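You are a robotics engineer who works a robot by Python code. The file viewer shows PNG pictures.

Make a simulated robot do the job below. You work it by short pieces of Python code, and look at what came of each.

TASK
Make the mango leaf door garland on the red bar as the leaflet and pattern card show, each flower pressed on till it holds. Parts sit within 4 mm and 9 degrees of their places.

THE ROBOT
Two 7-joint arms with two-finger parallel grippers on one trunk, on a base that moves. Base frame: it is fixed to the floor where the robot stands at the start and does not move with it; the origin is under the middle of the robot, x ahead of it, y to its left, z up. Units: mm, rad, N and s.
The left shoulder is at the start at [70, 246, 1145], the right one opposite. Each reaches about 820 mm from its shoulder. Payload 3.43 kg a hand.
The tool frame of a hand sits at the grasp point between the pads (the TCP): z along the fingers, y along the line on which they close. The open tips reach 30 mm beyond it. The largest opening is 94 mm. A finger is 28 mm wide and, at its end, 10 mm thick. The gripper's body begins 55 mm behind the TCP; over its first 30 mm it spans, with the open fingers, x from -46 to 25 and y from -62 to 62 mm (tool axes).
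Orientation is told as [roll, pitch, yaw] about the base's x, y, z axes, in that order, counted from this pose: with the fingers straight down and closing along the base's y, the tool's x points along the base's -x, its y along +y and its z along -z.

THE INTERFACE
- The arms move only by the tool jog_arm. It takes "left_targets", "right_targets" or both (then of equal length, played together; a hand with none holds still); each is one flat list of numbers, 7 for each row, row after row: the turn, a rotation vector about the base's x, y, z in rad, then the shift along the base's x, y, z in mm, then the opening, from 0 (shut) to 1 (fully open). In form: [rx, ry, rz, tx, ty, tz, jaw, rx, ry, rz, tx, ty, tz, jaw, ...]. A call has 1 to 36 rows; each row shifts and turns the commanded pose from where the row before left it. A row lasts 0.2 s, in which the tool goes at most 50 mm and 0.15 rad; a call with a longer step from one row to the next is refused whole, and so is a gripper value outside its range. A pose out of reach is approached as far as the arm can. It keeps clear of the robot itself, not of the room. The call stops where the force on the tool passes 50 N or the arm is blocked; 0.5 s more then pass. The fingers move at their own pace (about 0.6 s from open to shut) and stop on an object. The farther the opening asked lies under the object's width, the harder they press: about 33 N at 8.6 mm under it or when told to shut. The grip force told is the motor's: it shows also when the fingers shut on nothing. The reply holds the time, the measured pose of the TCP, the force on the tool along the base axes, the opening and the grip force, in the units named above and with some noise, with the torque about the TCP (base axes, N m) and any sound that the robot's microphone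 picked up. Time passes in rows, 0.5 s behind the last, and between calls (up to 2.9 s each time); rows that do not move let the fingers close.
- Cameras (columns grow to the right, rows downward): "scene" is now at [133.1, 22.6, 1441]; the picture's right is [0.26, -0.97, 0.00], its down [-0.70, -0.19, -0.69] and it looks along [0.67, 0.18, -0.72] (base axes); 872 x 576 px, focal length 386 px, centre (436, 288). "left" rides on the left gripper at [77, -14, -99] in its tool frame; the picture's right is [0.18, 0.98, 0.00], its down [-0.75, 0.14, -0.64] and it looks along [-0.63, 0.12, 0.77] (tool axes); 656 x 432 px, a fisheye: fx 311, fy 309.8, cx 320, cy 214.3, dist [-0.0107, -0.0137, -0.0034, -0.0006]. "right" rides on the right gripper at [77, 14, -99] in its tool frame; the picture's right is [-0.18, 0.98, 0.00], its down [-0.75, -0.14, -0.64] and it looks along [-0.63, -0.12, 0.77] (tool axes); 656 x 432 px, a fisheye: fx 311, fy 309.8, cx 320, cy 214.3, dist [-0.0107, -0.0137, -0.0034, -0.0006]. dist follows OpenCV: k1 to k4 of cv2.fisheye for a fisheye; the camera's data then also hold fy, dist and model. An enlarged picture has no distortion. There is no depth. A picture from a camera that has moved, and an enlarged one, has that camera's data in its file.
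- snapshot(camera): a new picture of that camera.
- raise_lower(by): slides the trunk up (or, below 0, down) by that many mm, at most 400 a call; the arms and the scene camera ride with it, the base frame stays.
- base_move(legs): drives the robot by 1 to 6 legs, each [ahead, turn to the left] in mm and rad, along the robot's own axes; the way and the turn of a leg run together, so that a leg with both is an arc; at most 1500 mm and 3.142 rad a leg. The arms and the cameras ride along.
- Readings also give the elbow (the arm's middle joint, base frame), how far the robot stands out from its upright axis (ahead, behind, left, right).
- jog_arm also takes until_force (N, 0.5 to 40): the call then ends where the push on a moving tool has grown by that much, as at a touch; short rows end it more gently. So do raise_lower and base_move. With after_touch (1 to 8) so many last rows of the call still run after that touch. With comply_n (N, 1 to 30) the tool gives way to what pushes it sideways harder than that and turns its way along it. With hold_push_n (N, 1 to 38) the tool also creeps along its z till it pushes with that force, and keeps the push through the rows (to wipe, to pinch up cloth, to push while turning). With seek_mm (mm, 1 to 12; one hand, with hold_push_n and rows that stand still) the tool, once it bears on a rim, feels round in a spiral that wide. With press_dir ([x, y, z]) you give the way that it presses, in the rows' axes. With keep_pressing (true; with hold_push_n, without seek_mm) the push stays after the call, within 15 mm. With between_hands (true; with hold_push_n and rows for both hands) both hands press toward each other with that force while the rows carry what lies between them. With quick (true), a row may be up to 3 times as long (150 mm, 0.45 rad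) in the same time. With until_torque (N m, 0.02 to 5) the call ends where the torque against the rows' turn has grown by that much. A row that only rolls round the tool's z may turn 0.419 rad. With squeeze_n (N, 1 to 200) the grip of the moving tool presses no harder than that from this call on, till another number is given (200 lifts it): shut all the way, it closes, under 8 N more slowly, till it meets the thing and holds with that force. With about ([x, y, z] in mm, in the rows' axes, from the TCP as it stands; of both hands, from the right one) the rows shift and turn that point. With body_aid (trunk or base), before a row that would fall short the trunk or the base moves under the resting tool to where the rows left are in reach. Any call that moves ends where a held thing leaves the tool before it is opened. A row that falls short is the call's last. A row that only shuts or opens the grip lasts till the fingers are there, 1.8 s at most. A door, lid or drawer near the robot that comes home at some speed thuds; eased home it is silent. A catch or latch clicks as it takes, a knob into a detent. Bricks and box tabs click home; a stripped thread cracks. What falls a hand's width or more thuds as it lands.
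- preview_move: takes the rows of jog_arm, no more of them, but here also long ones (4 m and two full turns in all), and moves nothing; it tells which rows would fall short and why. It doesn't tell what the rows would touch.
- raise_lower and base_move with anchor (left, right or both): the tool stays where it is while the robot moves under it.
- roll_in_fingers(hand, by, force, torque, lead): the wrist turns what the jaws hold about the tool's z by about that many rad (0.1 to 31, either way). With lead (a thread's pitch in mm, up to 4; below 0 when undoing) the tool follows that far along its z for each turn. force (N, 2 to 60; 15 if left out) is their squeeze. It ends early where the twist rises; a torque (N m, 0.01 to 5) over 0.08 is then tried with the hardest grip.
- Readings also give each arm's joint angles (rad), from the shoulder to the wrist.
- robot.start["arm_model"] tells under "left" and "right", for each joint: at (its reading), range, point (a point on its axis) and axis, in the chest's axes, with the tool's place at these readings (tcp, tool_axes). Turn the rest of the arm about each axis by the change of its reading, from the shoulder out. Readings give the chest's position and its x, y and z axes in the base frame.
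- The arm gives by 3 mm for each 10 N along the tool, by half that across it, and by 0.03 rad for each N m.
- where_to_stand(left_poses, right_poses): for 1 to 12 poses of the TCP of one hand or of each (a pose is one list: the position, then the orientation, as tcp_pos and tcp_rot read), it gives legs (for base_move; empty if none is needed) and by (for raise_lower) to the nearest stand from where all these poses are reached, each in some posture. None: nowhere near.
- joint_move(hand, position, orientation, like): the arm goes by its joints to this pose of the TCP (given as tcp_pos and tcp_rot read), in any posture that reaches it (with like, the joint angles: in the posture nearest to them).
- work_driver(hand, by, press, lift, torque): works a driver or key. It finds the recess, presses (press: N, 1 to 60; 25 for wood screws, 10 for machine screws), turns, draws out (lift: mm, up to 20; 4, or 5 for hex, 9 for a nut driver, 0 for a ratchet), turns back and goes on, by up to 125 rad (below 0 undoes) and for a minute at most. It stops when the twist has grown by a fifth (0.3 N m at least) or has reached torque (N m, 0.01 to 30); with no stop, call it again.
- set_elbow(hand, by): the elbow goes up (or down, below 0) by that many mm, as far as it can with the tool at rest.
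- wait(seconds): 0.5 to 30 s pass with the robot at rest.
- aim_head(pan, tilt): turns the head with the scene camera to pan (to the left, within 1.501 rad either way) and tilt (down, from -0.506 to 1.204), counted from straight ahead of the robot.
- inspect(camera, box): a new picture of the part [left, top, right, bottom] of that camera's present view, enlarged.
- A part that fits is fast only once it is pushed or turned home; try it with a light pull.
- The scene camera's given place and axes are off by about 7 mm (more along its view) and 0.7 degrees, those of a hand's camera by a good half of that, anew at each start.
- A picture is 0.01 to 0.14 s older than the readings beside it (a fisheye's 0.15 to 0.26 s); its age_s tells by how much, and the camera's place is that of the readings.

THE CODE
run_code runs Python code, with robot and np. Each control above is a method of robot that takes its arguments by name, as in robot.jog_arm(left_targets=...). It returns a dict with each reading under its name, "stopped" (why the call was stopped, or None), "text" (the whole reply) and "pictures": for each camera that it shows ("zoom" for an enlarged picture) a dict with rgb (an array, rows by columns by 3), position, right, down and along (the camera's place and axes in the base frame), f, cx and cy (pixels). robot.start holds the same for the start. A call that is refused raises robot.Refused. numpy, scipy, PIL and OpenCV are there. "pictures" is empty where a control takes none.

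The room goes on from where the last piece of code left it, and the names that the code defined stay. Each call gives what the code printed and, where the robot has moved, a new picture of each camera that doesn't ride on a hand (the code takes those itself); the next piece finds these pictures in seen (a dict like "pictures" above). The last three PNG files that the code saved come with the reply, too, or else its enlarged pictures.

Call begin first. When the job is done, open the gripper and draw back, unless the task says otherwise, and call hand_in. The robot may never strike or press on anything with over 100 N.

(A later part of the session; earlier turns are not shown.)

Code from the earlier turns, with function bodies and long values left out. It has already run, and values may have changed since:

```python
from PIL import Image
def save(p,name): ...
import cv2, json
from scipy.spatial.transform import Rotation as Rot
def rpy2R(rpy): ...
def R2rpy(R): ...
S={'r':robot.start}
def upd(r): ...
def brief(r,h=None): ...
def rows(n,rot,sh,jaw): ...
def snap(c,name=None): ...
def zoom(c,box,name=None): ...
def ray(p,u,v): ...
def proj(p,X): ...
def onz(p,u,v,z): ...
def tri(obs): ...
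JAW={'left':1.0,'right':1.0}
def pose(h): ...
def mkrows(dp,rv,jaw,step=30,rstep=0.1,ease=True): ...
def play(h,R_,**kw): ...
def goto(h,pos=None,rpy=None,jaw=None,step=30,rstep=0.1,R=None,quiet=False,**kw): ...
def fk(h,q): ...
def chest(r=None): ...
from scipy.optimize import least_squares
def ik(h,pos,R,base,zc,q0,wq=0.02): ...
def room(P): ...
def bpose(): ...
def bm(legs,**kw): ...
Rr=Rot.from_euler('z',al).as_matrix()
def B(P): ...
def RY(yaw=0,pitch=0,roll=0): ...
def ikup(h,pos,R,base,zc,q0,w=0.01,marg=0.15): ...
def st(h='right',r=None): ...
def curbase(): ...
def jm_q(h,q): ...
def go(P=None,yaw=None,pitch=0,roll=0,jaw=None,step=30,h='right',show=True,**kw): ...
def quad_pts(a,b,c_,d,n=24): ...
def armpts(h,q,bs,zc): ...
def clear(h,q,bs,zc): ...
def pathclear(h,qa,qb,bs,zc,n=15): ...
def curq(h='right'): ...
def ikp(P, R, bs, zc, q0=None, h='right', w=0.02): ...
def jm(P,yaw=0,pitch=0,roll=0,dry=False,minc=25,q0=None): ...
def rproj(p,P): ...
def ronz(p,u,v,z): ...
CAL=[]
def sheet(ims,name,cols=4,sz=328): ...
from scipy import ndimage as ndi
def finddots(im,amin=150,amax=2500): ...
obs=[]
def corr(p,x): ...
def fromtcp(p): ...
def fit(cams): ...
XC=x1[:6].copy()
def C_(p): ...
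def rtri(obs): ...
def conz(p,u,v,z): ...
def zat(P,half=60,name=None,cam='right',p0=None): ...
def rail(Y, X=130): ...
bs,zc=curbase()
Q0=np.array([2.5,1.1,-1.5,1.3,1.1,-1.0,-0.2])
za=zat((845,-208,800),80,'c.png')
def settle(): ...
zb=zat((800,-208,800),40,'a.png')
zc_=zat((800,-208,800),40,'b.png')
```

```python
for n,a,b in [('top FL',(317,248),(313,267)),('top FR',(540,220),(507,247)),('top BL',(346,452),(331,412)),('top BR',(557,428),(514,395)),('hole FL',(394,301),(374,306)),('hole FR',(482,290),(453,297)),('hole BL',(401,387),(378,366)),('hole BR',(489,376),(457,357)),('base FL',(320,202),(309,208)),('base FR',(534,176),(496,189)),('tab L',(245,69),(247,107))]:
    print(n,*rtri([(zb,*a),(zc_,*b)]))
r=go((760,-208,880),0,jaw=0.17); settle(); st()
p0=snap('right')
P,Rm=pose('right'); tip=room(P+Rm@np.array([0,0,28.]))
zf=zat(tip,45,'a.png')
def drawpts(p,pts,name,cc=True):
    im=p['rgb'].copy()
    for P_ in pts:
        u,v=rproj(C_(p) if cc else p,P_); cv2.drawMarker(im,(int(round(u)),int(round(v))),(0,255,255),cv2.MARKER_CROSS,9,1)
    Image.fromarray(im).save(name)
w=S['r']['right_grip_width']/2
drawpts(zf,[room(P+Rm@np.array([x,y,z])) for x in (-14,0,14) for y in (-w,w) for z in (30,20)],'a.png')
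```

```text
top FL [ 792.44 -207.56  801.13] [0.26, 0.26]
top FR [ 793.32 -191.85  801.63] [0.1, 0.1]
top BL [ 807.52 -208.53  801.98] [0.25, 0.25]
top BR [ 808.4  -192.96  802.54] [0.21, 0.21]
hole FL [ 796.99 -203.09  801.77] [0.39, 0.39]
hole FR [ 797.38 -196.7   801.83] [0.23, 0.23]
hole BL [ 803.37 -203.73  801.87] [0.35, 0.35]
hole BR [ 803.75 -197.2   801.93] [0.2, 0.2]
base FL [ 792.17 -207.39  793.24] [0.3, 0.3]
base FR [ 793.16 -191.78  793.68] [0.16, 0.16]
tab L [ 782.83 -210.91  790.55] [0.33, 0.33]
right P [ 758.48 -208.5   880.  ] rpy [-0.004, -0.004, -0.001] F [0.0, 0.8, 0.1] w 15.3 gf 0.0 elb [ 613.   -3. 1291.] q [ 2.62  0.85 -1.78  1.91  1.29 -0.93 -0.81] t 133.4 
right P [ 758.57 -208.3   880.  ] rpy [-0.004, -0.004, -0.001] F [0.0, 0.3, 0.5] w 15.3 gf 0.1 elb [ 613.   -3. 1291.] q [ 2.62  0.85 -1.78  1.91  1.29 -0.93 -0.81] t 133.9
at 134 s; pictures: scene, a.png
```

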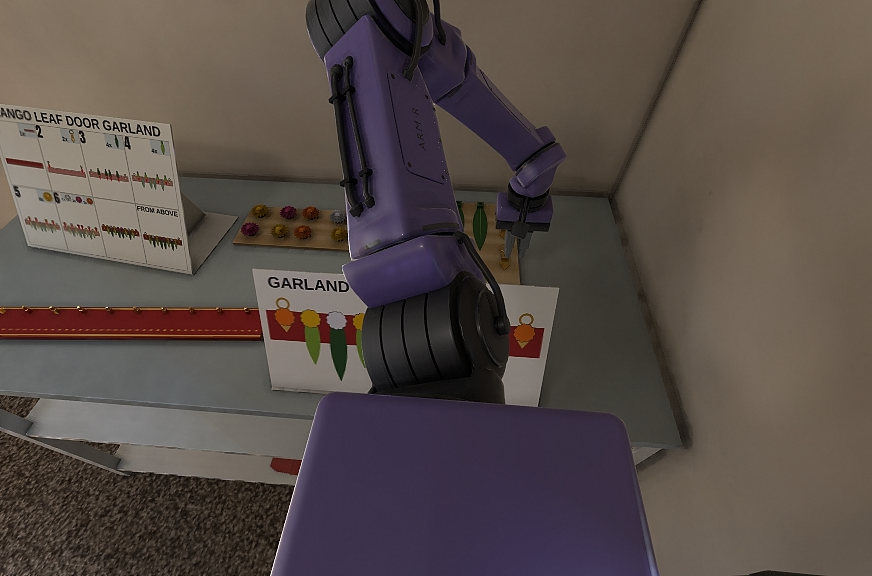

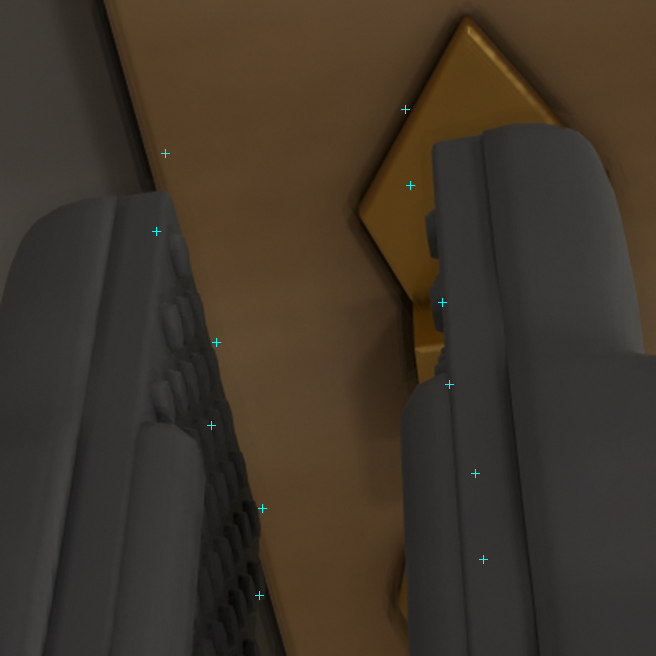

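```python
CT=np.array([76.2,14.6,-99.8])
RCT=np.mean([c_['tcp'][1].T@np.array([c_['right'],c_['down'],c_['along']]).T for c_ in CAL],axis=0); U,_,Vt=np.linalg.svd(RCT); RCT=U@Vt
print(RCT)
def tool(p):
    # tool pose in the room frame, from the camera's data
    Rc=np.array([p['right'],p['down'],p['along']]).T; U,_,Vt=np.linalg.svd(Rc@RCT.T); Rt=U@Vt
    return room(np.array(p['position'])-Rt@CT), Rr.T@Rt
def rel(d=(0,0,0),rv=(0,0,0),jaw=None,step=20,show=False,hold=0,h='right',**kw):
    if jaw is not None: JAW[h]=jaw
    R_=mkrows(B(d),B(rv),JAW[h],step,0.1)+[[0,0,0,0,0,0,JAW[h]]]*hold
    r=play(h,R_,**kw)
    if show or r['stopped']: st(h)
    return r
def here():
    p=snap('right'); P,Rt=tool(p); return P,Rt,p
def cgo(P,yaw=None,jaw=None,step=20,it=1,show=True,**kw):
    for i in range(it):
        P0,Rt,_=here()
        rv=np.zeros(3) if yaw is None else Rot.from_matrix(rpy2R([0,0,yaw])@Rt.T).as_rotvec()
        r=rel(np.array(P,float)-P0,rv,jaw,step,hold=2,**kw)
        if r['stopped']: break
    P0,Rt,p=here()
    if show: print('tool',P0,np.round(R2rpy(Rt),4).tolist(),'F',r['right_force'],'w',r['right_grip_width'],'elb',room(np.array(r['right_elbow'])).round(0))
    return p
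p=cgo((800,-115,840),0)
p=cgo((800,-115,830),0)
for i in range(16):
    r=rel((0,0,-1),hold=2); P0,Rt,_=here(); print(P0,room(pose('right')[0]),r['right_force'])
    if r['right_force'][2]>3: break
r=rel((0,0,25),show=True)
```

```text
[[-0.18 -0.75 -0.63]
 [ 0.98 -0.14 -0.12]
 [ 0.   -0.64  0.77]]
tool [ 798.95 -115.12  839.31] [-0.0033, -0.0034, -0.0008] F [0.4, 0.7, -0.5] w 15.3 elb [ 613.   23. 1272.]
tool [ 801.29 -115.58  831.7 ] [0.0027, 0.006, -0.0005] F [-0.5, -0.4, 0.4] w 15.3 elb [ 619.   22. 1267.]
[ 800.96 -114.92  831.27] [ 801.1  -114.44  829.5 ] [-1.0, 0.3, -0.6]
[ 801.16 -114.95  829.66] [ 800.23 -115.    828.6 ] [0.5, -0.4, 0.4]
[ 800.84 -115.01  827.85] [ 800.67 -115.57  827.2 ] [0.2, 0.8, 0.9]
[ 800.68 -115.73  826.52] [ 800.2  -116.01  826.3 ] [-0.5, 0.0, 0.2]
[ 799.77 -115.22  825.97] [ 800.49 -114.38  826.7 ] [1.3, -0.6, 0.1]
[ 801.17 -115.42  824.94] [ 800.48 -115.69  825.2 ] [0.0, -0.3, 1.0]
[ 801.4  -115.24  824.98] [ 801.2  -114.53  823.7 ] [-0.9, 0.5, 0.9]
[ 800.18 -115.46  823.18] [ 801.28 -114.13  822.4 ] [0.8, -0.4, -0.4]
[ 801.92 -114.45  821.87] [ 801.12 -114.84  821.1 ] [0.3, 1.0, -0.4]
[ 801.92 -114.47  821.67] [ 801.02 -114.85  820.9 ] [-0.2, -0.3, -0.6]
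[ 801.25 -116.41  820.47] [ 800.37 -115.49  819.4 ] [0.2, 0.4, 0.2]
[ 801.43 -115.48  820.33] [ 800.17 -115.61  819.2 ] [2.0, -0.6, 2.5]
[ 801.34 -115.49  820.21] [ 800.07 -115.61  819.1 ] [2.7, 0.5, 4.9]
right P [ 800.35 -115.19  842.9 ] rpy [0.006, 0.006, -0.002] F [0.0, -0.1, -0.4] w 15.3 gf 0.1 elb [ 615.   24. 1275.] q [ 2.49  0.86 -1.46  1.77  1.18 -0.84 -0.52] t 147.5
at 147 s; pictures: scene
```

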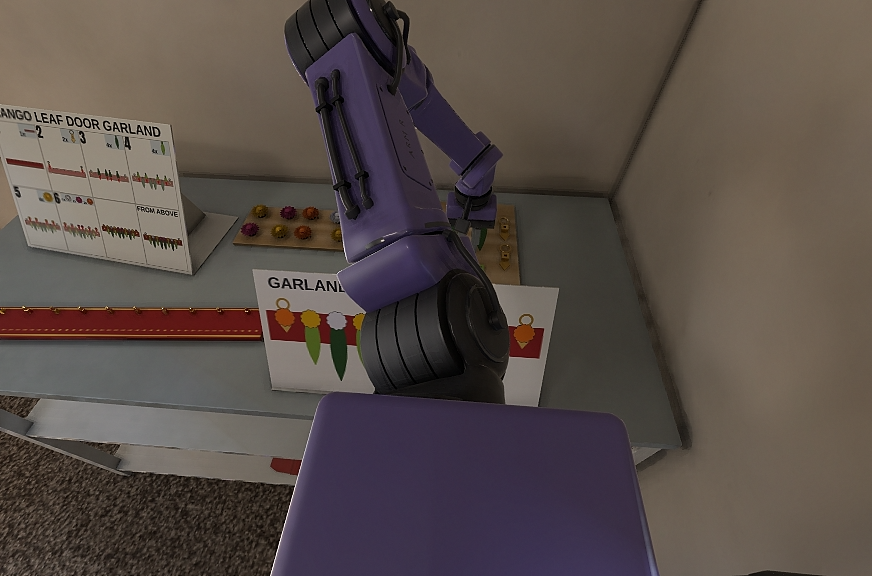

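```python
p=cgo((800,-200,845),-0.06,jaw=0.33)
uv=rproj(C_(p),(800,-200,801)); box=[uv[0]-35,uv[1]-35,uv[0]+35,uv[1]+35]
def gray(z): return cv2.cvtColor(z['rgb'],cv2.COLOR_RGB2GRAY).astype(np.float32)
def match(tpl,img):
    m=cv2.matchTemplate(img,tpl,cv2.TM_CCOEFF_NORMED); y,x=np.unravel_index(m.argmax(),m.shape)
    def sub(a,b,c): return 0.5*(a-c)/(a-2*b+c)
    return np.array([x+sub(*m[y,x-1:x+2]),y+sub(*m[y-1:y+2,x])]),m.max()
z0=zoom('right',box,'a.png'); g0=gray(z0); tpl=g0[228:428,228:428]
cz=C_(z0); ref=ronz(cz,328,328,801); tot=np.zeros(3)
for d in [(0,0,0),(1,0,0),(1,0,0),(1,0,0),(-1,0,0),(-1,0,0),(-.3,0,0),(-.3,0,0),(-.3,0,0),(0,1,0),(0,1,0),(0,-1,0),(0,-.3,0),(0,-.3,0),(0,-.3,0),(0,0,0)]:
    r=rel(d,hold=1); tot+=d; z=zoom('right',box); xy,s=match(tpl,gray(z))
    print(tot,'seen',(ref-ronz(cz,xy[0]+100,xy[1]+100,801))[:2],'cam',tool(z)[0]-tool(z0)[0],round(s,3))
```

```text
tool [ 800.96 -199.87  844.88] [-0.0004, 0.0016, -0.0535] F [-0.4, -0.4, -0.2] w 31.4 elb [ 634.  -10. 1258.]
[0. 0. 0.] seen [ 0.09 -1.88] cam [-0.11  0.06 -0.09] 0.993
[1. 0. 0.] seen [ 0.06 -1.79] cam [ 1.88 -0.39 -0.69] 0.995
[2. 0. 0.] seen [ 1.1  -1.67] cam [ 1.38 -1.38 -0.87] 0.987
[3. 0. 0.] seen [ 2.08 -1.46] cam [ 1.58 -1.37 -0.87] 0.975
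[2. 0. 0.] seen [ 2.09 -1.52] cam [ 1.59 -1.38 -0.86] 0.974
[1. 0. 0.] seen [ 1.86 -1.63] cam [ 1.57 -1.14  0.7 ] 0.984
[0.7 0.  0. ] seen [ 1.09 -1.58] cam [ 1.35 -1.02  0.38] 0.989
[0.4 0.  0. ] seen [ 0.97 -1.59] cam [ 1.33 -1.03  0.37] 0.99
[0.1 0.  0. ] seen [ 0.67 -1.66] cam [ 1.64 -0.14  0.08] 0.992
[0.1 1.  0. ] seen [ 0.17 -1.39] cam [0.85 0.09 0.08] 0.993
[0.1 2.  0. ] seen [ 0.51 -0.46] cam [-0.57  0.49  0.22] 0.994
[0.1 1.  0. ] seen [0.44 0.44] cam [ 0.79  1.07 -0.23] 0.992
[0.1 0.7 0. ] seen [ 0.56 -0.4 ] cam [ 0.81  0.89 -0.33] 0.996
[0.1 0.4 0. ] seen [ 0.47 -0.51] cam [0.56 0.46 0.54] 0.995
[0.1 0.1 0. ] seen [ 0.58 -1.26] cam [0.58 0.47 0.45] 0.992
[0.1 0.1 0. ] seen [ 0.55 -1.25] cam [0.57 0.47 0.45] 0.994
at 158 s; pictures: scene, a.png
```

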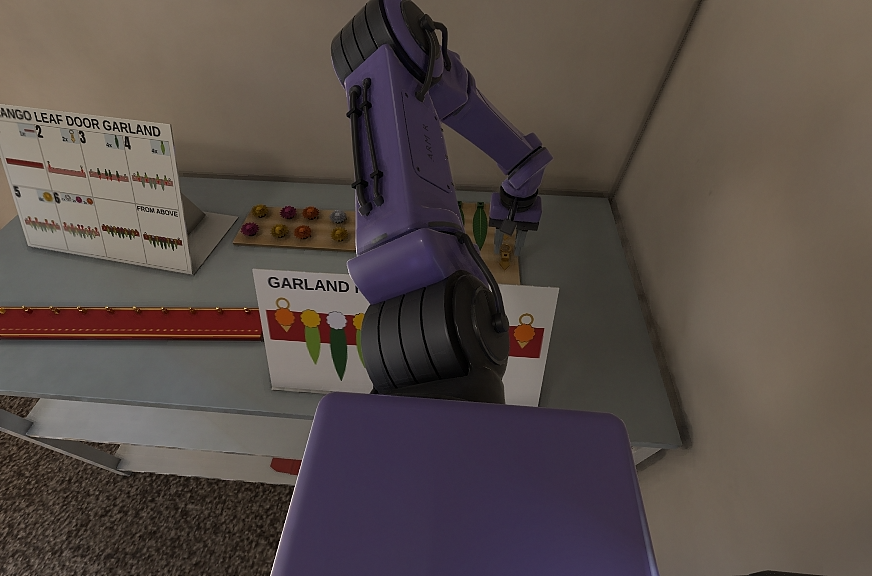

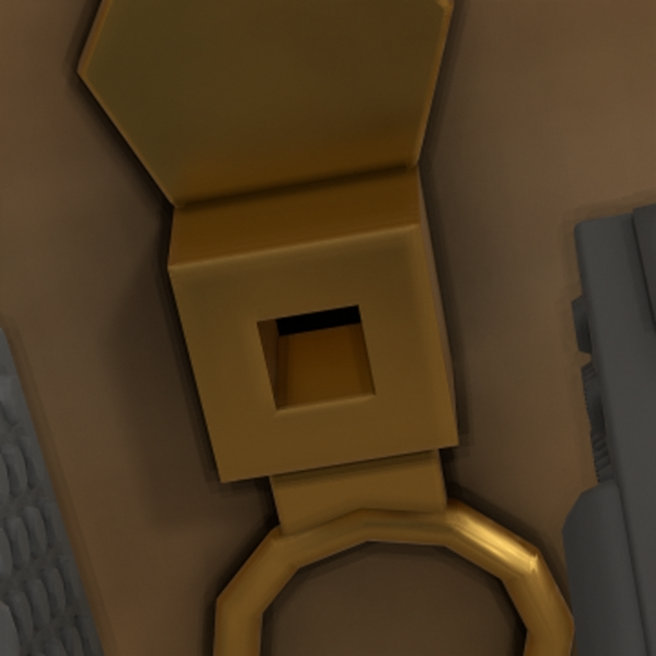

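```python
def settle(s=0.8): return upd(robot.wait(seconds=s))
settle()
z0=zoom('right',box); g0=gray(z0); tpl=g0[228:428,228:428]
cz=C_(z0); ref=ronz(cz,328,328,801); tot=np.zeros(3)
for d in [(0,0,0),(1,0,0),(1,0,0),(-1,0,0),(-.3,0,0),(-.3,0,0),(-.4,0,0),(0,1,0),(0,1,0),(0,-1,0),(0,-.3,0),(0,-.3,0),(0,-.4,0),(0,0,20),(0,0,-20),(-20,0,0),(20,0,0),(0,0,0)]:
    r=rel(d); settle(); tot+=d; z=zoom('right',box)
    if np.abs(tot).max()>5: continue
    xy,s=match(tpl,gray(z))
    print(tot,'seen',(ref-ronz(cz,xy[0]+100,xy[1]+100,801))[:2],'cam',tool(z)[0]-tool(z0)[0],round(s,3),S['r']['time'])
```

```text
[0. 0. 0.] seen [-0.03  0.  ] cam [-0.01 -0.   -0.11] 0.995 159.6
[1. 0. 0.] seen [-0.04  0.01] cam [-0.01 -0.   -0.11] 0.995 160.7
[2. 0. 0.] seen [0.96 0.12] cam [ 2.18  0.26 -2.08] 0.992 162.0
[1. 0. 0.] seen [0.57 0.04] cam [-0.65 -0.38  0.23] 0.995 163.3
[0.7 0.  0. ] seen [0.5  0.02] cam [-0.66 -0.38  0.12] 0.996 164.3
[0.4 0.  0. ] seen [0.53 0.01] cam [-0.66 -0.38  0.22] 0.995 165.4
[-0.  0.  0.] seen [-0.37  0.04] cam [-0.02  0.39  0.11] 0.994 166.7
[-0.  1.  0.] seen [-0.44  1.16] cam [ 0.78 -0.21 -0.84] 0.994 167.7
[-0.  2.  0.] seen [-0.39  1.11] cam [ 0.88 -0.21 -0.84] 0.993 168.8
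[-0.  1.  0.] seen [-0.4  1.1] cam [ 0.88 -0.21 -0.84] 0.992 169.9
[-0.   0.7  0. ] seen [-0.32  0.2 ] cam [-0.48  0.43  0.49] 0.997 171.2
[-0.   0.4  0. ] seen [-0.26  0.21] cam [-0.48  0.43  0.6 ] 0.995 172.2
[-0. -0.  0.] seen [-1.18 -0.78] cam [-0.18 -1.66 -0.23] 0.991 173.6
[-0. -0.  0.] seen [-0.28 -0.67] cam [-0.52 -1.63 -0.38] 0.993 176.8
[ 0. -0.  0.] seen [-0.63 -0.95] cam [-0.32 -2.21 -1.96] 0.995 180.0
[ 0. -0.  0.] seen [-0.53 -0.92] cam [-0.31 -2.21 -1.85] 0.996 181.0
at 181 s; pictures: scene, 315_zoom.png, 318_zoom.png, 321_zoom.png
```

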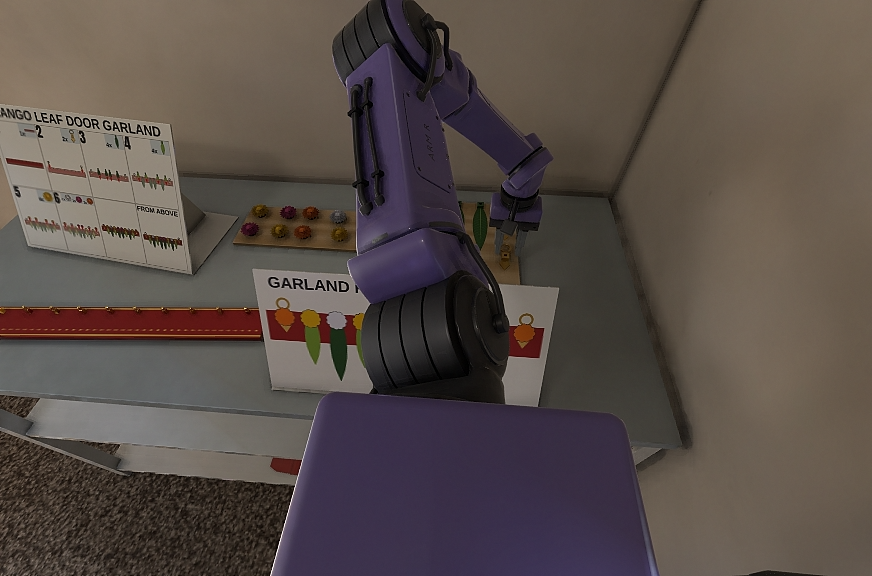

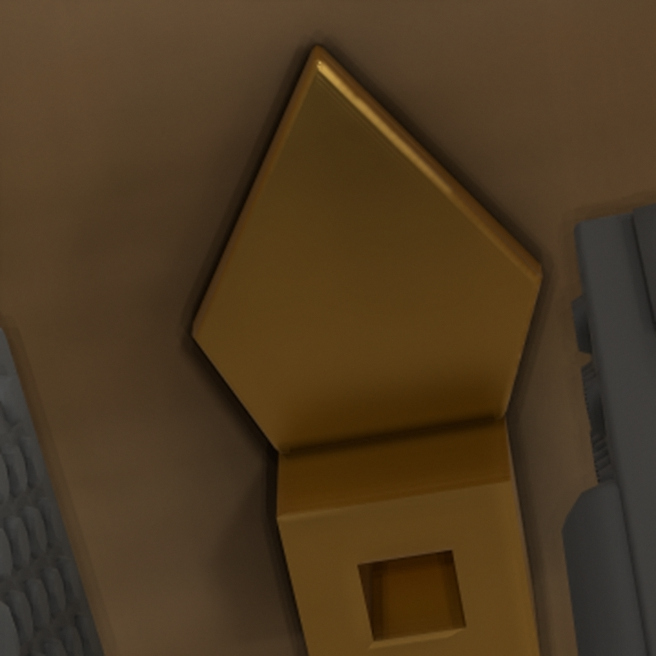

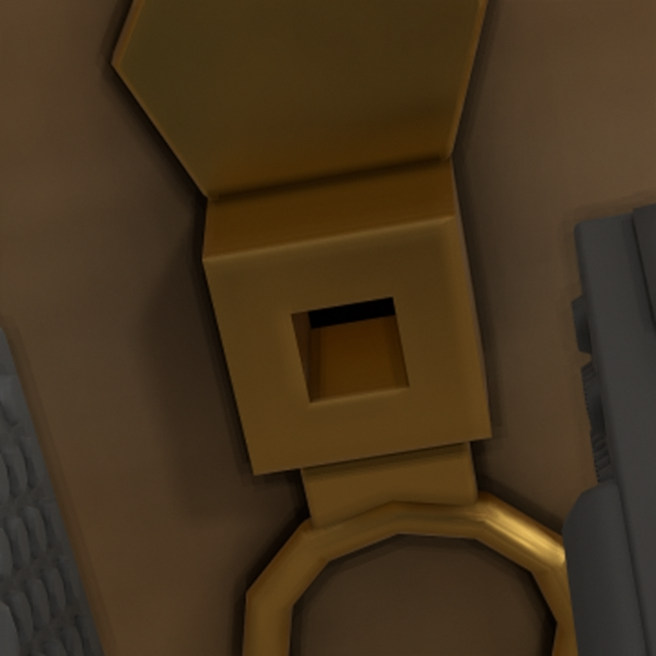

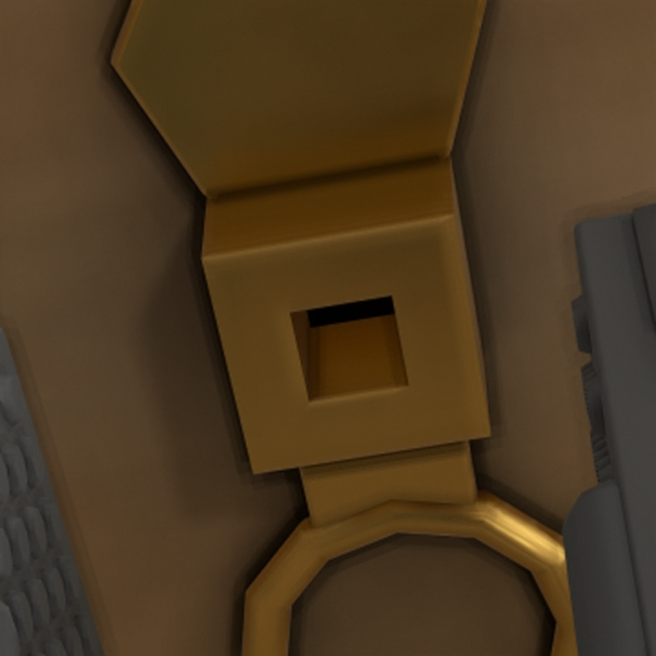

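```python
def here():
    settle(0.6); p=snap('right'); P,Rt=tool(p); return P,Rt,p
def hubfit(z,corners,ztop):
    W=np.array([conz(z,*c_,ztop) for c_ in corners])  # FL,FR,BR,BL
    c=W.mean(0); ax=(W[1]-W[0])+(W[2]-W[3]); ay=(W[3]-W[0])+(W[2]-W[1])
    yaw=0.5*(np.arctan2(-ax[0],ax[1])+np.arctan2(ay[1],ay[0]))
    print('hub',c,'yaw',round(yaw,3),'size',np.linalg.norm(ax)/2,np.linalg.norm(ay)/2); return c,yaw
c,yw=hubfit(z,[(202,259),(453,214),(490,437),(253,474)],801.7)
P0,Rt=tool(z); print(P0,R2rpy(Rt))
d=c-P0; d[2]=824.3-P0[2]
rv=Rot.from_matrix(rpy2R([0,0,yw])@Rt.T).as_rotvec()
r=rel(d,rv,step=8,show=True)
P0,Rt,p=here(); print(P0,R2rpy(Rt))
HB=[290,105,370,185]
uv=rproj(C_(p),c); print(uv)
z=zoom('right',[uv[0]-40,uv[1]-40,uv[0]+40,uv[1]+40],'a.png')
```

```text
hub [ 800.34 -200.44  801.7 ] yaw -0.068 size 15.527764404604284 15.603079512878075
[ 801.24 -201.61  843.58] [-0.    0.   -0.06]
right P [ 800.15 -199.31  826.9 ] rpy [0.0, -0.005, -0.07] F [-0.3, 0.3, 0.0] w 31.4 gf 0.0 elb [ 637.  -17. 1245.] q [ 2.58  1.03 -1.66  1.7   1.28 -0.88 -0.66] t 182.5 
[ 800.24 -199.86  826.27] [-0.   -0.01 -0.07]
[318.13 176.26]
at 183 s; pictures: scene, a.png
```

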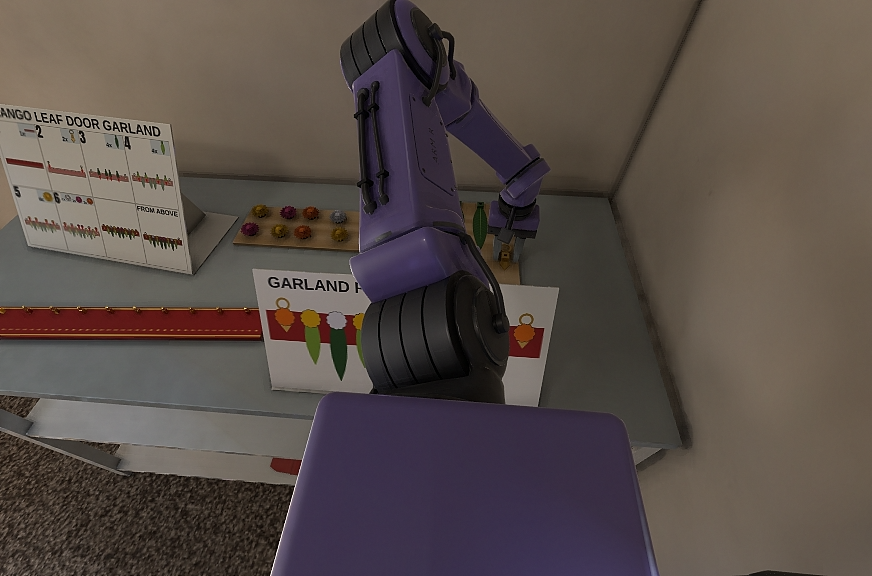

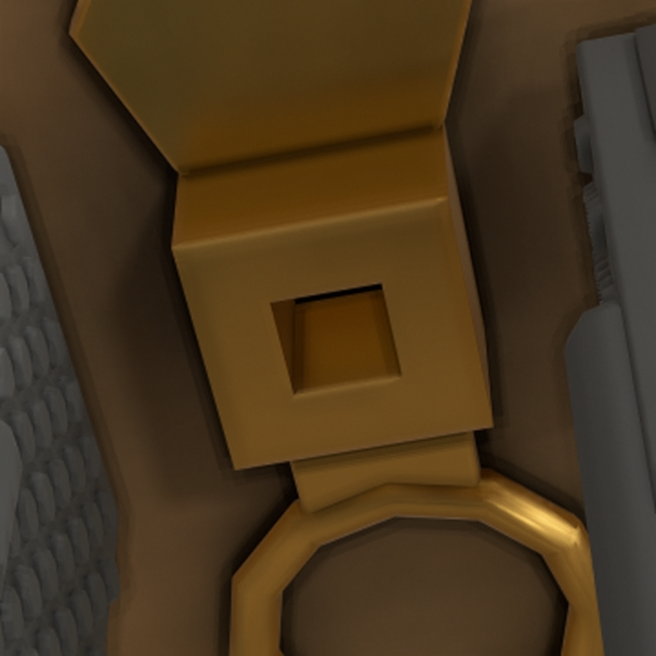

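```python
HB=[278,136,358,216]
c,yw=hubfit(z,[(172,248),(447,198),(493,427),(234,470)],801.7); print(Rt.T@(c-tool(z)[0]))
r=rel((0,0,-2.2),show=True)
P0,Rt,p=here(); print(P0); zpre=zoom('right',HB,'a.png')
r=rel(jaw=0.0,hold=2,show=True)
P0,Rt,p=here(); print(P0); zg=zoom('right',HB,'b.png')
r=rel((0,0,30),step=10,show=True)
P0,Rt,p=here(); zh=zoom('right',HB,'c.png')
```

```text
hub [ 800.81 -200.07  801.7 ] yaw -0.069 size 15.670069689533001 15.69377329730415
[-0.43 -0.16 24.57]
right P [ 799.64 -197.84  825.3 ] rpy [0.0, -0.005, -0.07] F [0.5, 0.1, -0.1] w 31.4 gf 0.0 elb [ 642.  -17. 1249.] q [ 2.58  1.04 -1.65  1.69  1.28 -0.87 -0.66] t 183.7 
[ 799.84 -199.56  824.48]
right P [ 799.74 -197.73  825.  ] rpy [0.0, -0.005, -0.07] F [0.6, 0.1, -0.3] w 15.2 gf 32.5 elb [ 642.  -17. 1249.] q [ 2.58  1.04 -1.65  1.69  1.28 -0.87 -0.66] t 185.3 
[ 799.97 -199.45  824.43]
right P [ 800.39 -198.49  853.8 ] rpy [0.0, -0.005, -0.07] F [0.7, -0.1, 0.0] w 15.2 gf 32.6 elb [ 632.   -8. 1262.] q [ 2.55  0.97 -1.68  1.73  1.3  -0.94 -0.64] t 187.5
at 188 s; pictures: scene, a.png, b.png, c.png
```

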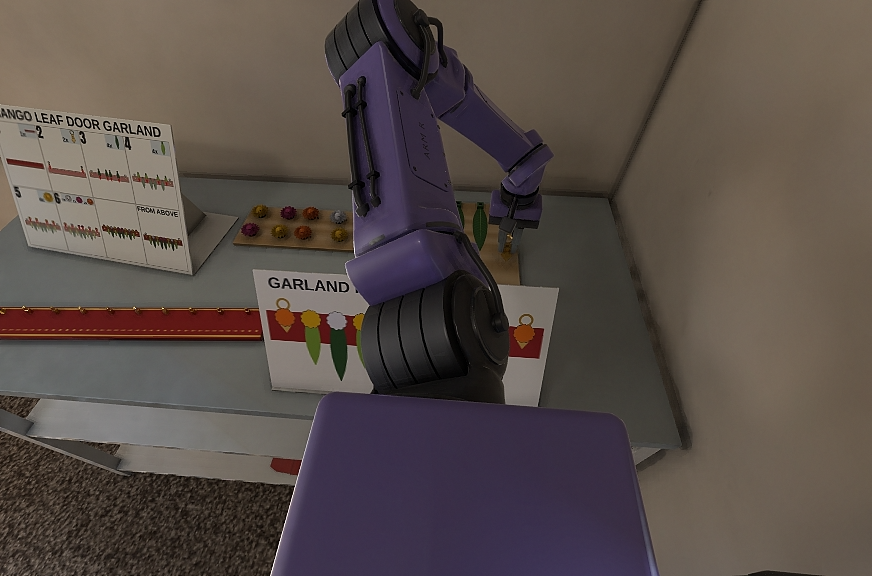

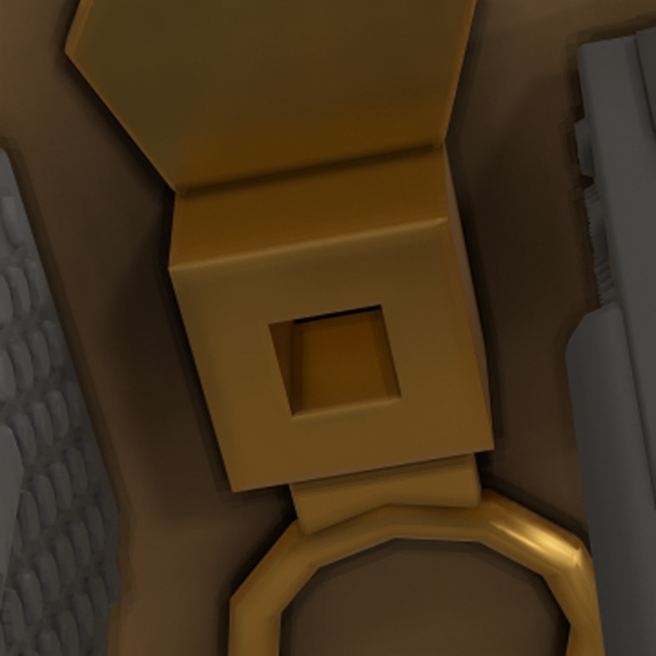

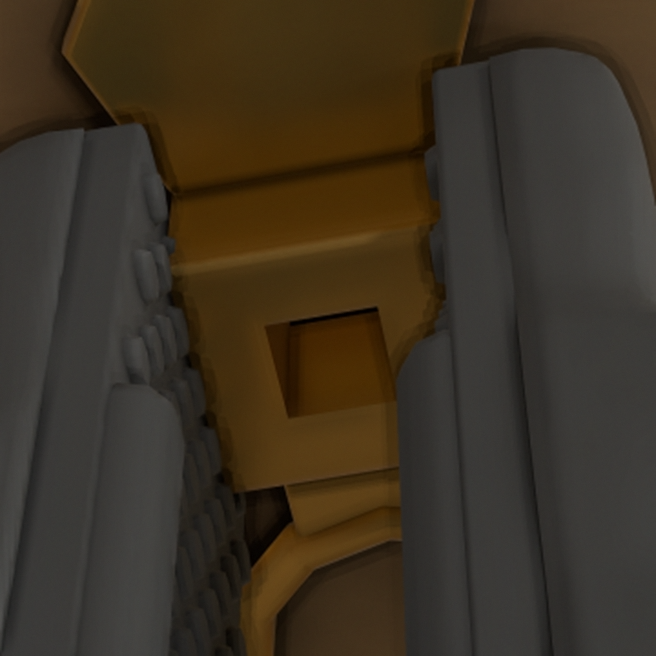

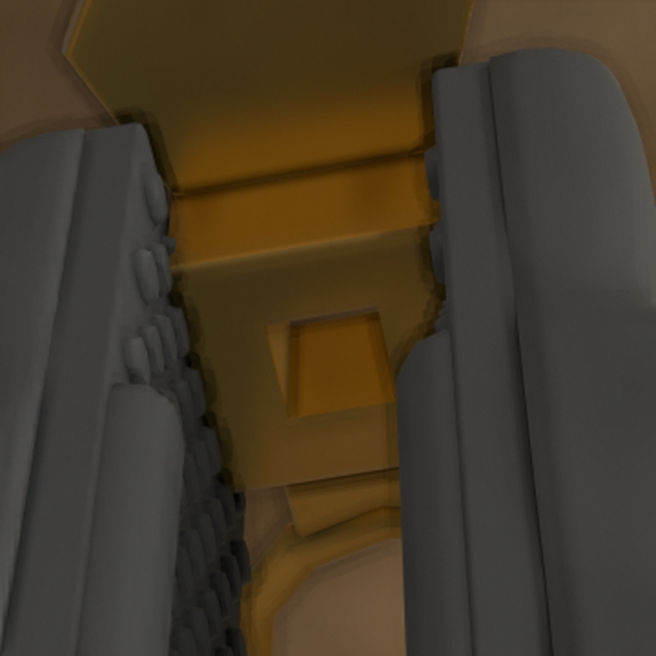

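```python
def intool(z,uv,ztop):
    P0,Rt=tool(z); return Rt.T@(conz(z,*uv,ztop)-P0)
hc=np.array([intool(zg,uv,801.7) for uv in [(265,325),(378,307),(397,402),(289,418)]]); print(hc,hc.mean(0))
HOLE=hc.mean(0)
QT=np.array([2.6,0.1,-0.7,1.65,0.7,-1.3,1.0])
r=rel((0,0,60),step=20)
jm((830,-100,1060),q0=Q0)
jm((620,bpose()[1]+440,1060),q0=QT)
r=rail(0)
jm((570,500,900),yaw=0.066,q0=QT)
settle(); p=snap('right','a.png')
```

```text
[[ 2.69 -3.74 22.72]
 [ 2.59  2.72 22.71]
 [-3.94  2.62 22.74]
 [-3.8  -3.73 22.74]] [-0.61 -0.53 22.73]
jm q [ 2.53  0.52 -1.78  1.66  1.18 -1.45 -0.13] e 0.0 elb [ 545.   51. 1343.] {'card': 109, 'cardback': 118, 'leaflet': 468, 'back': 163, 'side': 207, 'tcpz': 914}
right P [ 830.46  -99.88 1059.3 ] rpy [0.003, 0.0, 0.001] F [0.6, 0.0, -0.4] w 15.2 gf 33.1 elb [ 540.   41. 1349.] q [ 2.57  0.51 -1.77  1.65  1.12 -1.43 -0.11] t 191.3 
jm q [ 2.67  0.05 -0.69  1.7   0.64 -1.24  1.12] e 0.0 elb [ 408.   71. 1390.] {'card': 80, 'cardback': 102, 'leaflet': 204, 'back': 162, 'side': 305, 'tcpz': 1047}
right P [ 621.06  290.31 1060.  ] rpy [0.001, 0.003, -0.0] F [0.2, -0.2, -0.2] w 15.2 gf 33.0 elb [ 409.   71. 1386.] q [ 2.66  0.04 -0.69  1.7   0.66 -1.25  1.11] t 193.5 
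base [129.3    1.52] 1.5708 
jm q [ 2.38  0.28 -0.32  1.62  0.26 -0.83  1.27] e 0.0 elb [ 465.  282. 1323.] {'card': 174, 'cardback': 194, 'leaflet': 150, 'back': 374, 'side': 481, 'tcpz': 900}
right P [569.65 500.47 899.8 ] rpy [-0.0, -0.004, 0.063] F [-0.1, 0.3, -0.3] w 15.2 gf 33.1 elb [ 464.  284. 1322.] q [ 2.38  0.28 -0.32  1.63  0.25 -0.83  1.27] t 197.3
at 198 s; pictures: scene, a.png
```

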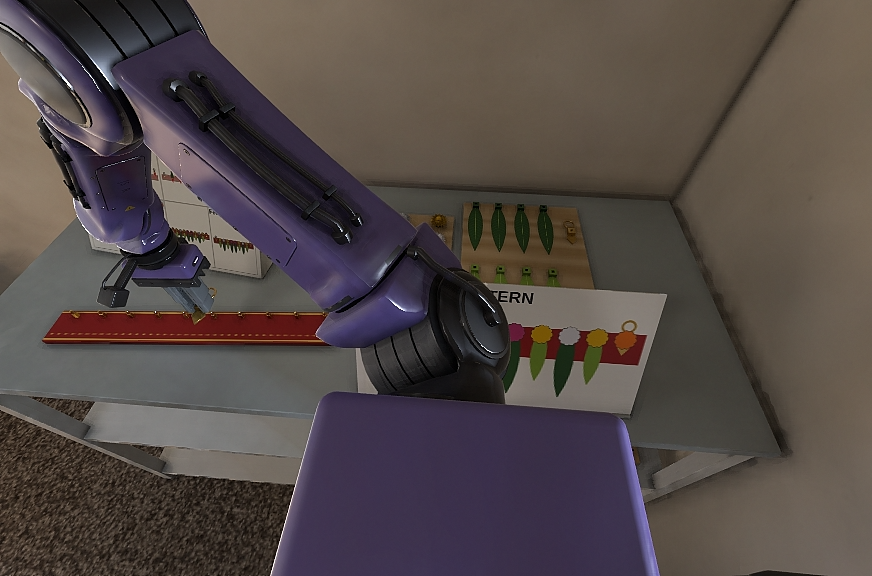

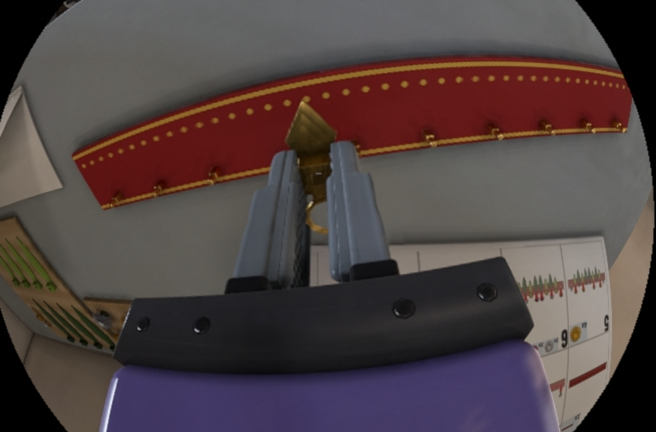

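```python
def finddots(im,amin=40,amax=4000):
    f=cv2.GaussianBlur(im,(0,0),0.8).astype(float); ratio=f[...,1]/(f[...,0]+1)
    m=(ratio>0.55)&(f[...,2]<0.62*f[...,1])&(f[...,0]>45)
    red=(ratio<0.45)&(f[...,0]>30)
    lab,n=ndi.label(m); out=[]
    for i,sl in enumerate(ndi.find_objects(lab)):
        mm=lab[sl]==i+1; a=mm.sum()
        if a<amin or a>amax or sl[0].start<8 or sl[1].start<8 or sl[0].stop>im.shape[0]-8 or sl[1].stop>im.shape[1]-8: continue
        if a/mm.size<0.5: continue
        s2=(slice(sl[0].start-8,sl[0].stop+8),slice(sl[1].start-8,sl[1].stop+8)); m2=lab[s2]==i+1
        ring=ndi.binary_dilation(m2,iterations=6)&~ndi.binary_dilation(m2,iterations=3)
        if red[s2][ring].mean()<0.93: continue
        cy,cx=ndi.center_of_mass(mm); out.append((cx+sl[1].start,cy+sl[0].start))
    return np.array(out).reshape(-1,2)
SV=[]; allD=[]
for i in range(10):
    Y=792-53.3*i; X=580+0.066*(792-Y)
    z=zat((X-20,Y,797),45,p0=p); SV.append(z)
    for d in finddots(z['rgb']): allD.append(conz(z,*d,792.5))
allD=np.array(allD); allD=allD[np.argsort(-allD[:,1])]
keep=[allD[0]]
for a in allD[1:]:
    if np.linalg.norm(a-keep[-1])>2: keep.append(a)
keep=np.array(keep); print(len(keep)); print(np.c_[keep[:,:2],np.r_[0,np.diff(keep[:,1])]])
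sheet([z['rgb'] for z in SV],'a.png')
```

```text
40
[[538.07 818.47   0.  ]
 [538.92 804.86 -13.61]
 [539.8  790.99 -13.87]
 [540.65 777.46 -13.53]
 [541.57 763.94 -13.52]
 [542.59 750.27 -13.67]
 [543.48 736.72 -13.55]
 [544.35 723.08 -13.65]
 [545.25 709.43 -13.65]
 [546.13 695.94 -13.49]
 [547.04 682.15 -13.8 ]
 [547.95 668.71 -13.43]
 [548.81 655.26 -13.46]
 [549.73 641.51 -13.75]
 [550.6  628.04 -13.46]
 [551.5  614.34 -13.7 ]
 [552.39 601.   -13.34]
 [553.27 587.56 -13.44]
 [554.17 573.88 -13.68]
 [555.04 560.47 -13.41]
 [555.91 546.96 -13.51]
 [556.79 533.48 -13.48]
 [557.66 520.11 -13.37]
 [558.55 506.48 -13.63]
 [560.28 479.82 -26.66]
 [561.17 466.24 -13.58]
 [562.06 452.96 -13.29]
 [562.95 439.39 -13.57]
 [563.81 426.11 -13.28]
 [564.68 412.86 -13.25]
 [565.55 399.29 -13.57]
 [566.41 386.03 -13.26]
 [567.29 372.68 -13.35]
 [568.15 359.31 -13.36]
 [569.02 346.1  -13.21]
 [569.9  332.59 -13.51]
 [570.76 319.41 -13.18]
 [571.57 306.22 -13.19]
 [572.46 292.79 -13.43]
 [573.3  279.59 -13.2 ]]
at 198 s; pictures: a.png
```

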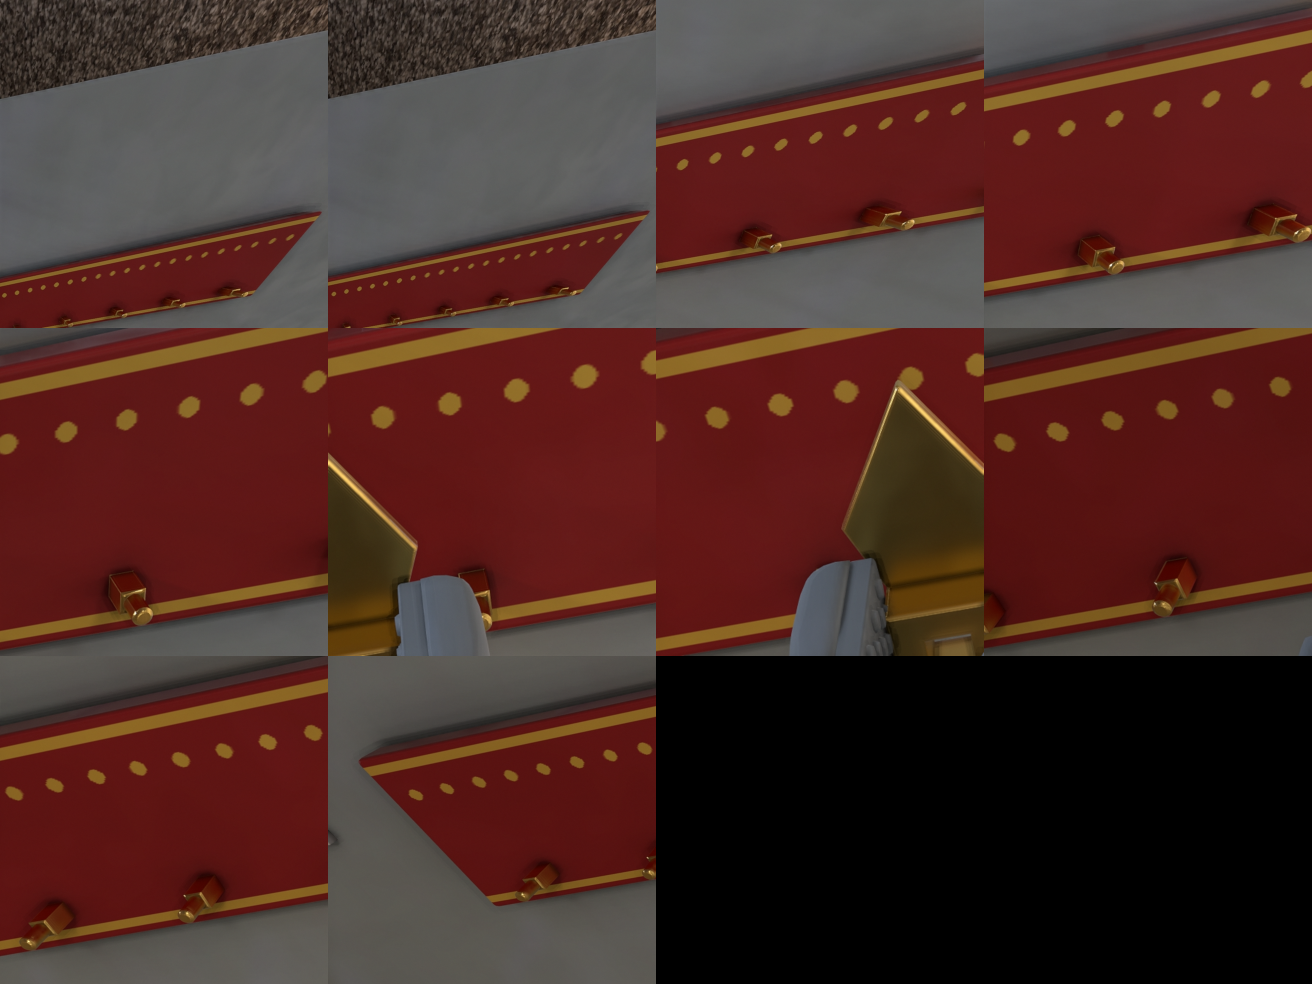

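```python
# bundle: level bar, uniform dots, noisy camera poses
views=[]
for k,c_ in enumerate(CAL): views.append([(c_,j,d) for kk,j,d in obs if kk==k])
v=[]
for z in SV[1:]:
    for d in finddots(z['rgb']):
        W=conz(z,*d,792.5); j=int(np.argmin(np.linalg.norm(keep[:,:2]-W[:2],axis=1))); j=j if j<24 else j+1
        v.append((z,j,d))
views.append(v)
def barpt(b,u,v,h=0):  # b: X,Y,z,yaw of dot 0
    return np.array([b[0]+u*np.sin(b[3])+v*np.cos(b[3]),b[1]-u*np.cos(b[3])+v*np.sin(b[3]),b[2]+h])
def res(x):
    xc=x[:6]; b=x[6:10]; sp=x[10]; out=[]; N=x[11:].reshape(-1,6)
    for vw,n in zip(views,N):
        cache={}
        for c_,j,d in vw:
            if id(c_) not in cache: cache[id(c_)]=corr(corr(c_,n),xc)
            cc=cache[id(c_)]; Pt=barpt(b,j*sp,0)
            out+=list((rproj(cc,Pt)-d)*np.linalg.norm(B(Pt)-cc['position'])/cc['f']/0.12)
        out+=list(n[:3]/0.6)+list(n[3:]/0.002)
    return np.r_[out,xc[:3]/3,xc[3:]/0.007]
s=least_squares(res,np.r_[XC,536.6,815,793,0.066,13.35,np.zeros(6*len(views))],x_scale='jac')
print(s.x[:3],s.x[3:6]*1000,s.x[6:9],s.x[9]*1000,s.x[10]*100,np.sqrt(np.mean(s.fun**2)))
N=s.x[11:].reshape(-1,6); print(N[:,:3].std(0),N[:,3:].std(0)*1000,N[-1,:3],N[-1,3:]*1000)
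cov=np.linalg.inv(s.jac.T@s.jac); print(np.sqrt(np.diag(cov))[:11]*[1,1,1,1e3,1e3,1e3,1,1,1,1e3,100])
XB=s.x.copy(); bb=s.x[6:10]
def tobar(b,P):
    d=np.array(P)[:2]-b[:2]; return np.array([d@[np.sin(b[3]),-np.cos(b[3])],d@[np.cos(b[3]),np.sin(b[3])]])
for i,uv in [(2,(776,247)),(2,(909,224)),(3,(1117,267)),(4,(142,616)),(7,(1162,607)),(8,(186,916)),(8,(28,943)),(9,(524,896))]:
    u=(uv[0]-i%4*328+.5)*2-.5; v_=(uv[1]-i//4*328+.5)*2-.5
    cc=corr(corr(SV[i],N[-1]),s.x[:6]); print(i,tobar(bb,ronz(cc,u,v_,bb[2]+18.2)))
```

```text
[ 0.55 -1.96  3.26] [ 2.56 -1.02  6.9 ] [536.86 815.32 793.67] 68.58184763692098 1343.9947142964743 0.6827703370564695
[0.29 0.25 0.4 ] [0.53 0.65 0.72] [ 0.2  -0.4   0.48] [ 0.6  -0.16  2.09]
[0.6  1.11 1.1  3.52 2.18 2.07 0.54 0.54 1.36 2.38 3.28]
2 [133.39  39.71]
2 [79.   39.86]
3 [187.38  40.09]
4 [241.8   40.03]
7 [403.53  39.69]
8 [457.6   39.83]
8 [511.32  39.6 ]
9 [510.7   39.87]
at 198 s; pictures: none, as the robot has not moved
```

```python
XC=XB[:6].copy(); BAR=XB[6:10].copy(); SP=564/42
hc=np.array([intool(zg,uv,801.7) for uv in [(265,325),(378,307),(397,402),(289,418)]]); print(hc.mean(0))
hubfit(zpre,[(168,269),(447,218),(494,449),(231,492)],801.7)
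PEGU=lambda i:25.5+54*(i-1); PEGV=40.0
def barfit(zs,b0=None,show=True):
    b0=BAR if b0 is None else b0; ob=[]
    for z in zs:
        cc=C_(z)
        for d in finddots(z['rgb']):
            uv=tobar(b0,ronz(cc,*d,b0[2])); j=round(uv[0]/SP)
            if 0<=j<=40 and abs(uv[1])<7: ob.append((cc,j,d))
    def res(b,ob):
        out=[]
        for cc,j,d in ob:
            Pt=barpt(b,j*SP,0); out+=list((rproj(cc,Pt)-d)*np.linalg.norm(B(Pt)-cc['position'])/cc['f'])
        return np.r_[out,(b[2]-b0[2])*0.05]
    s=least_squares(res,b0,args=(ob,),loss='soft_l1',f_scale=0.2,x_scale=[1,1,1,0.002])
    if show: print('bar',s.x[:3],round(s.x[3],4),'dots',sorted(set(o[1] for o in ob)),'rms',round(np.sqrt(np.mean(s.fun**2)),3))
    return s.x
r=rail(270)
jm((575,828,862),yaw=0.067,q0=QT)
P0,Rt,p=here()
zw=zoom('right',[130,20,430,200],'a.png'); b=barfit([zw])
zp=zat(barpt(b,PEGU(1),PEGV,9),25,'b.png')
```

```text
[-1.24 -0.06 22.73]
hub [ 801.08 -199.53  801.7 ] yaw -0.062 size 15.954631404068287 15.928299503225476
base [128.27 271.79] 1.5765 
jm q [ 2.13  0.34 -0.21  1.3   0.25 -0.93  1.36] e 0.0 elb [ 476.  588. 1265.] {'card': 205, 'cardback': 225, 'leaflet': 169, 'back': 418, 'side': 753, 'tcpz': 862}
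right P [574.89 829.31 861.7 ] rpy [0.001, -0.002, 0.07] F [0.8, 0.1, 0.5] w 15.2 gf 32.5 elb [ 473.  590. 1265.] q [ 2.14  0.33 -0.22  1.31  0.27 -0.93  1.34] t 202.0 
bar [535.59 814.61 794.15] 0.0675 dots [0, 1, 2, 3, 4, 5, 6, 7, 8, 9] rms 0.056
at 203 s; pictures: scene, a.png, b.png
```

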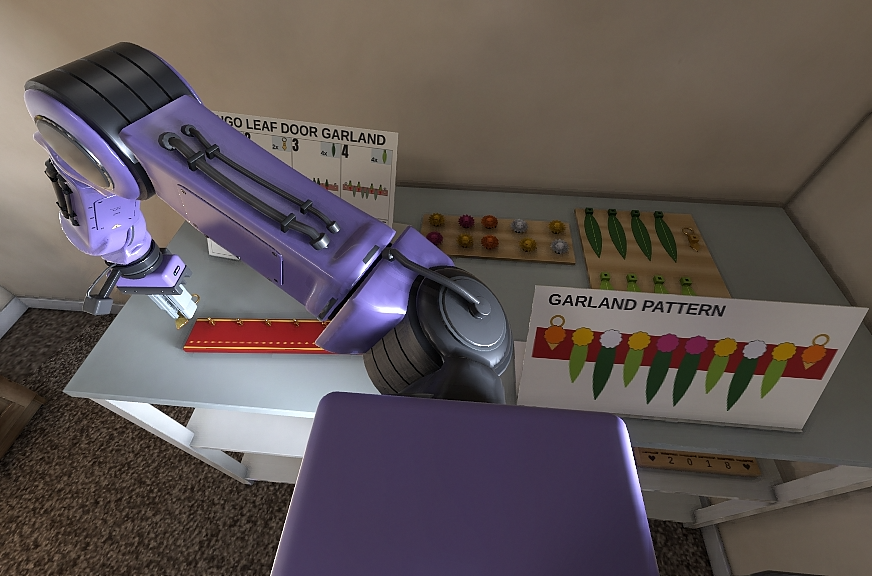

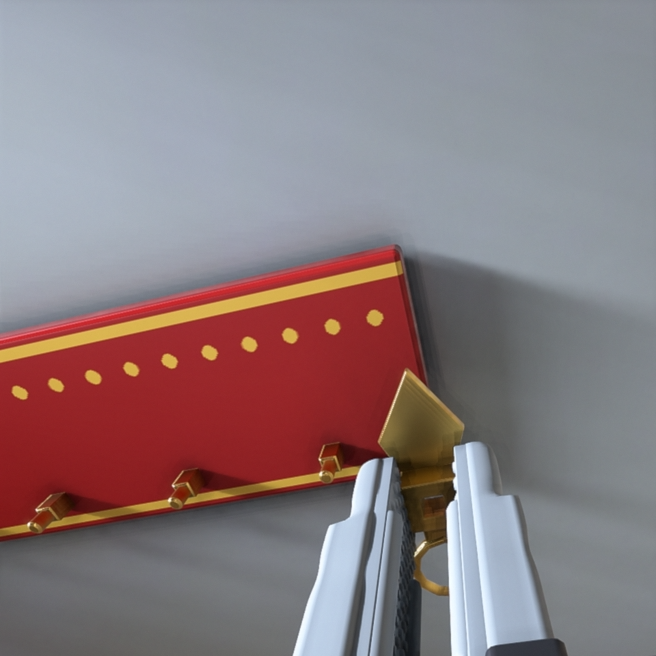

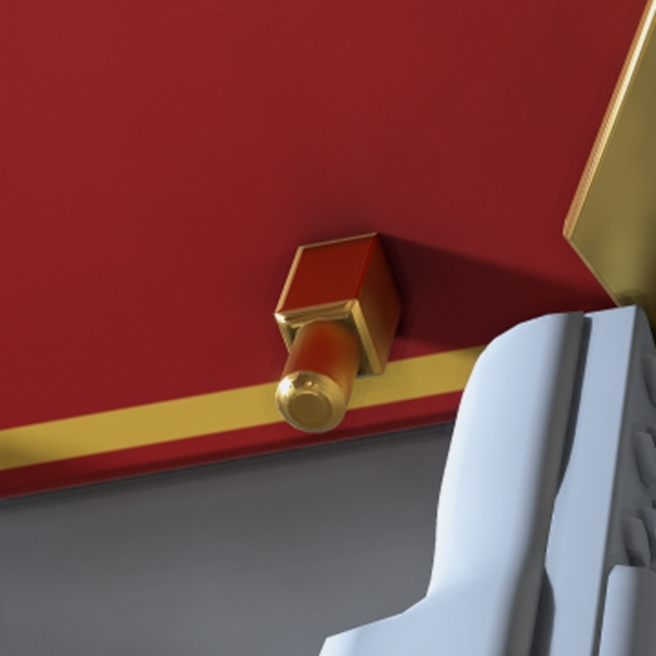

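```python
for n,uv,h in [('base FL',(299,246),0),('base FR',(377.5,233),0),('base BR',(402,305),0),('sh FL',(276,315),9.7),('sh FR',(358,299),9.7),('sh BR',(383,372),9.7),('top',(311,408),17),('top',(311,408),18)]:
    print(n,tobar(b,conz(zp,*uv,b[2]+h)))
zh=zoom('right',HB,'a.png')
```

```text
base FL [28.68 36.94]
base FR [22.76 37.04]
base BR [22.76 42.93]
sh FL [28.79 37.32]
sh FR [22.78 37.22]
sh BR [22.83 43.04]
top [26.24 41.02]
top [25.89 40.49]
at 203 s; pictures: a.png
```

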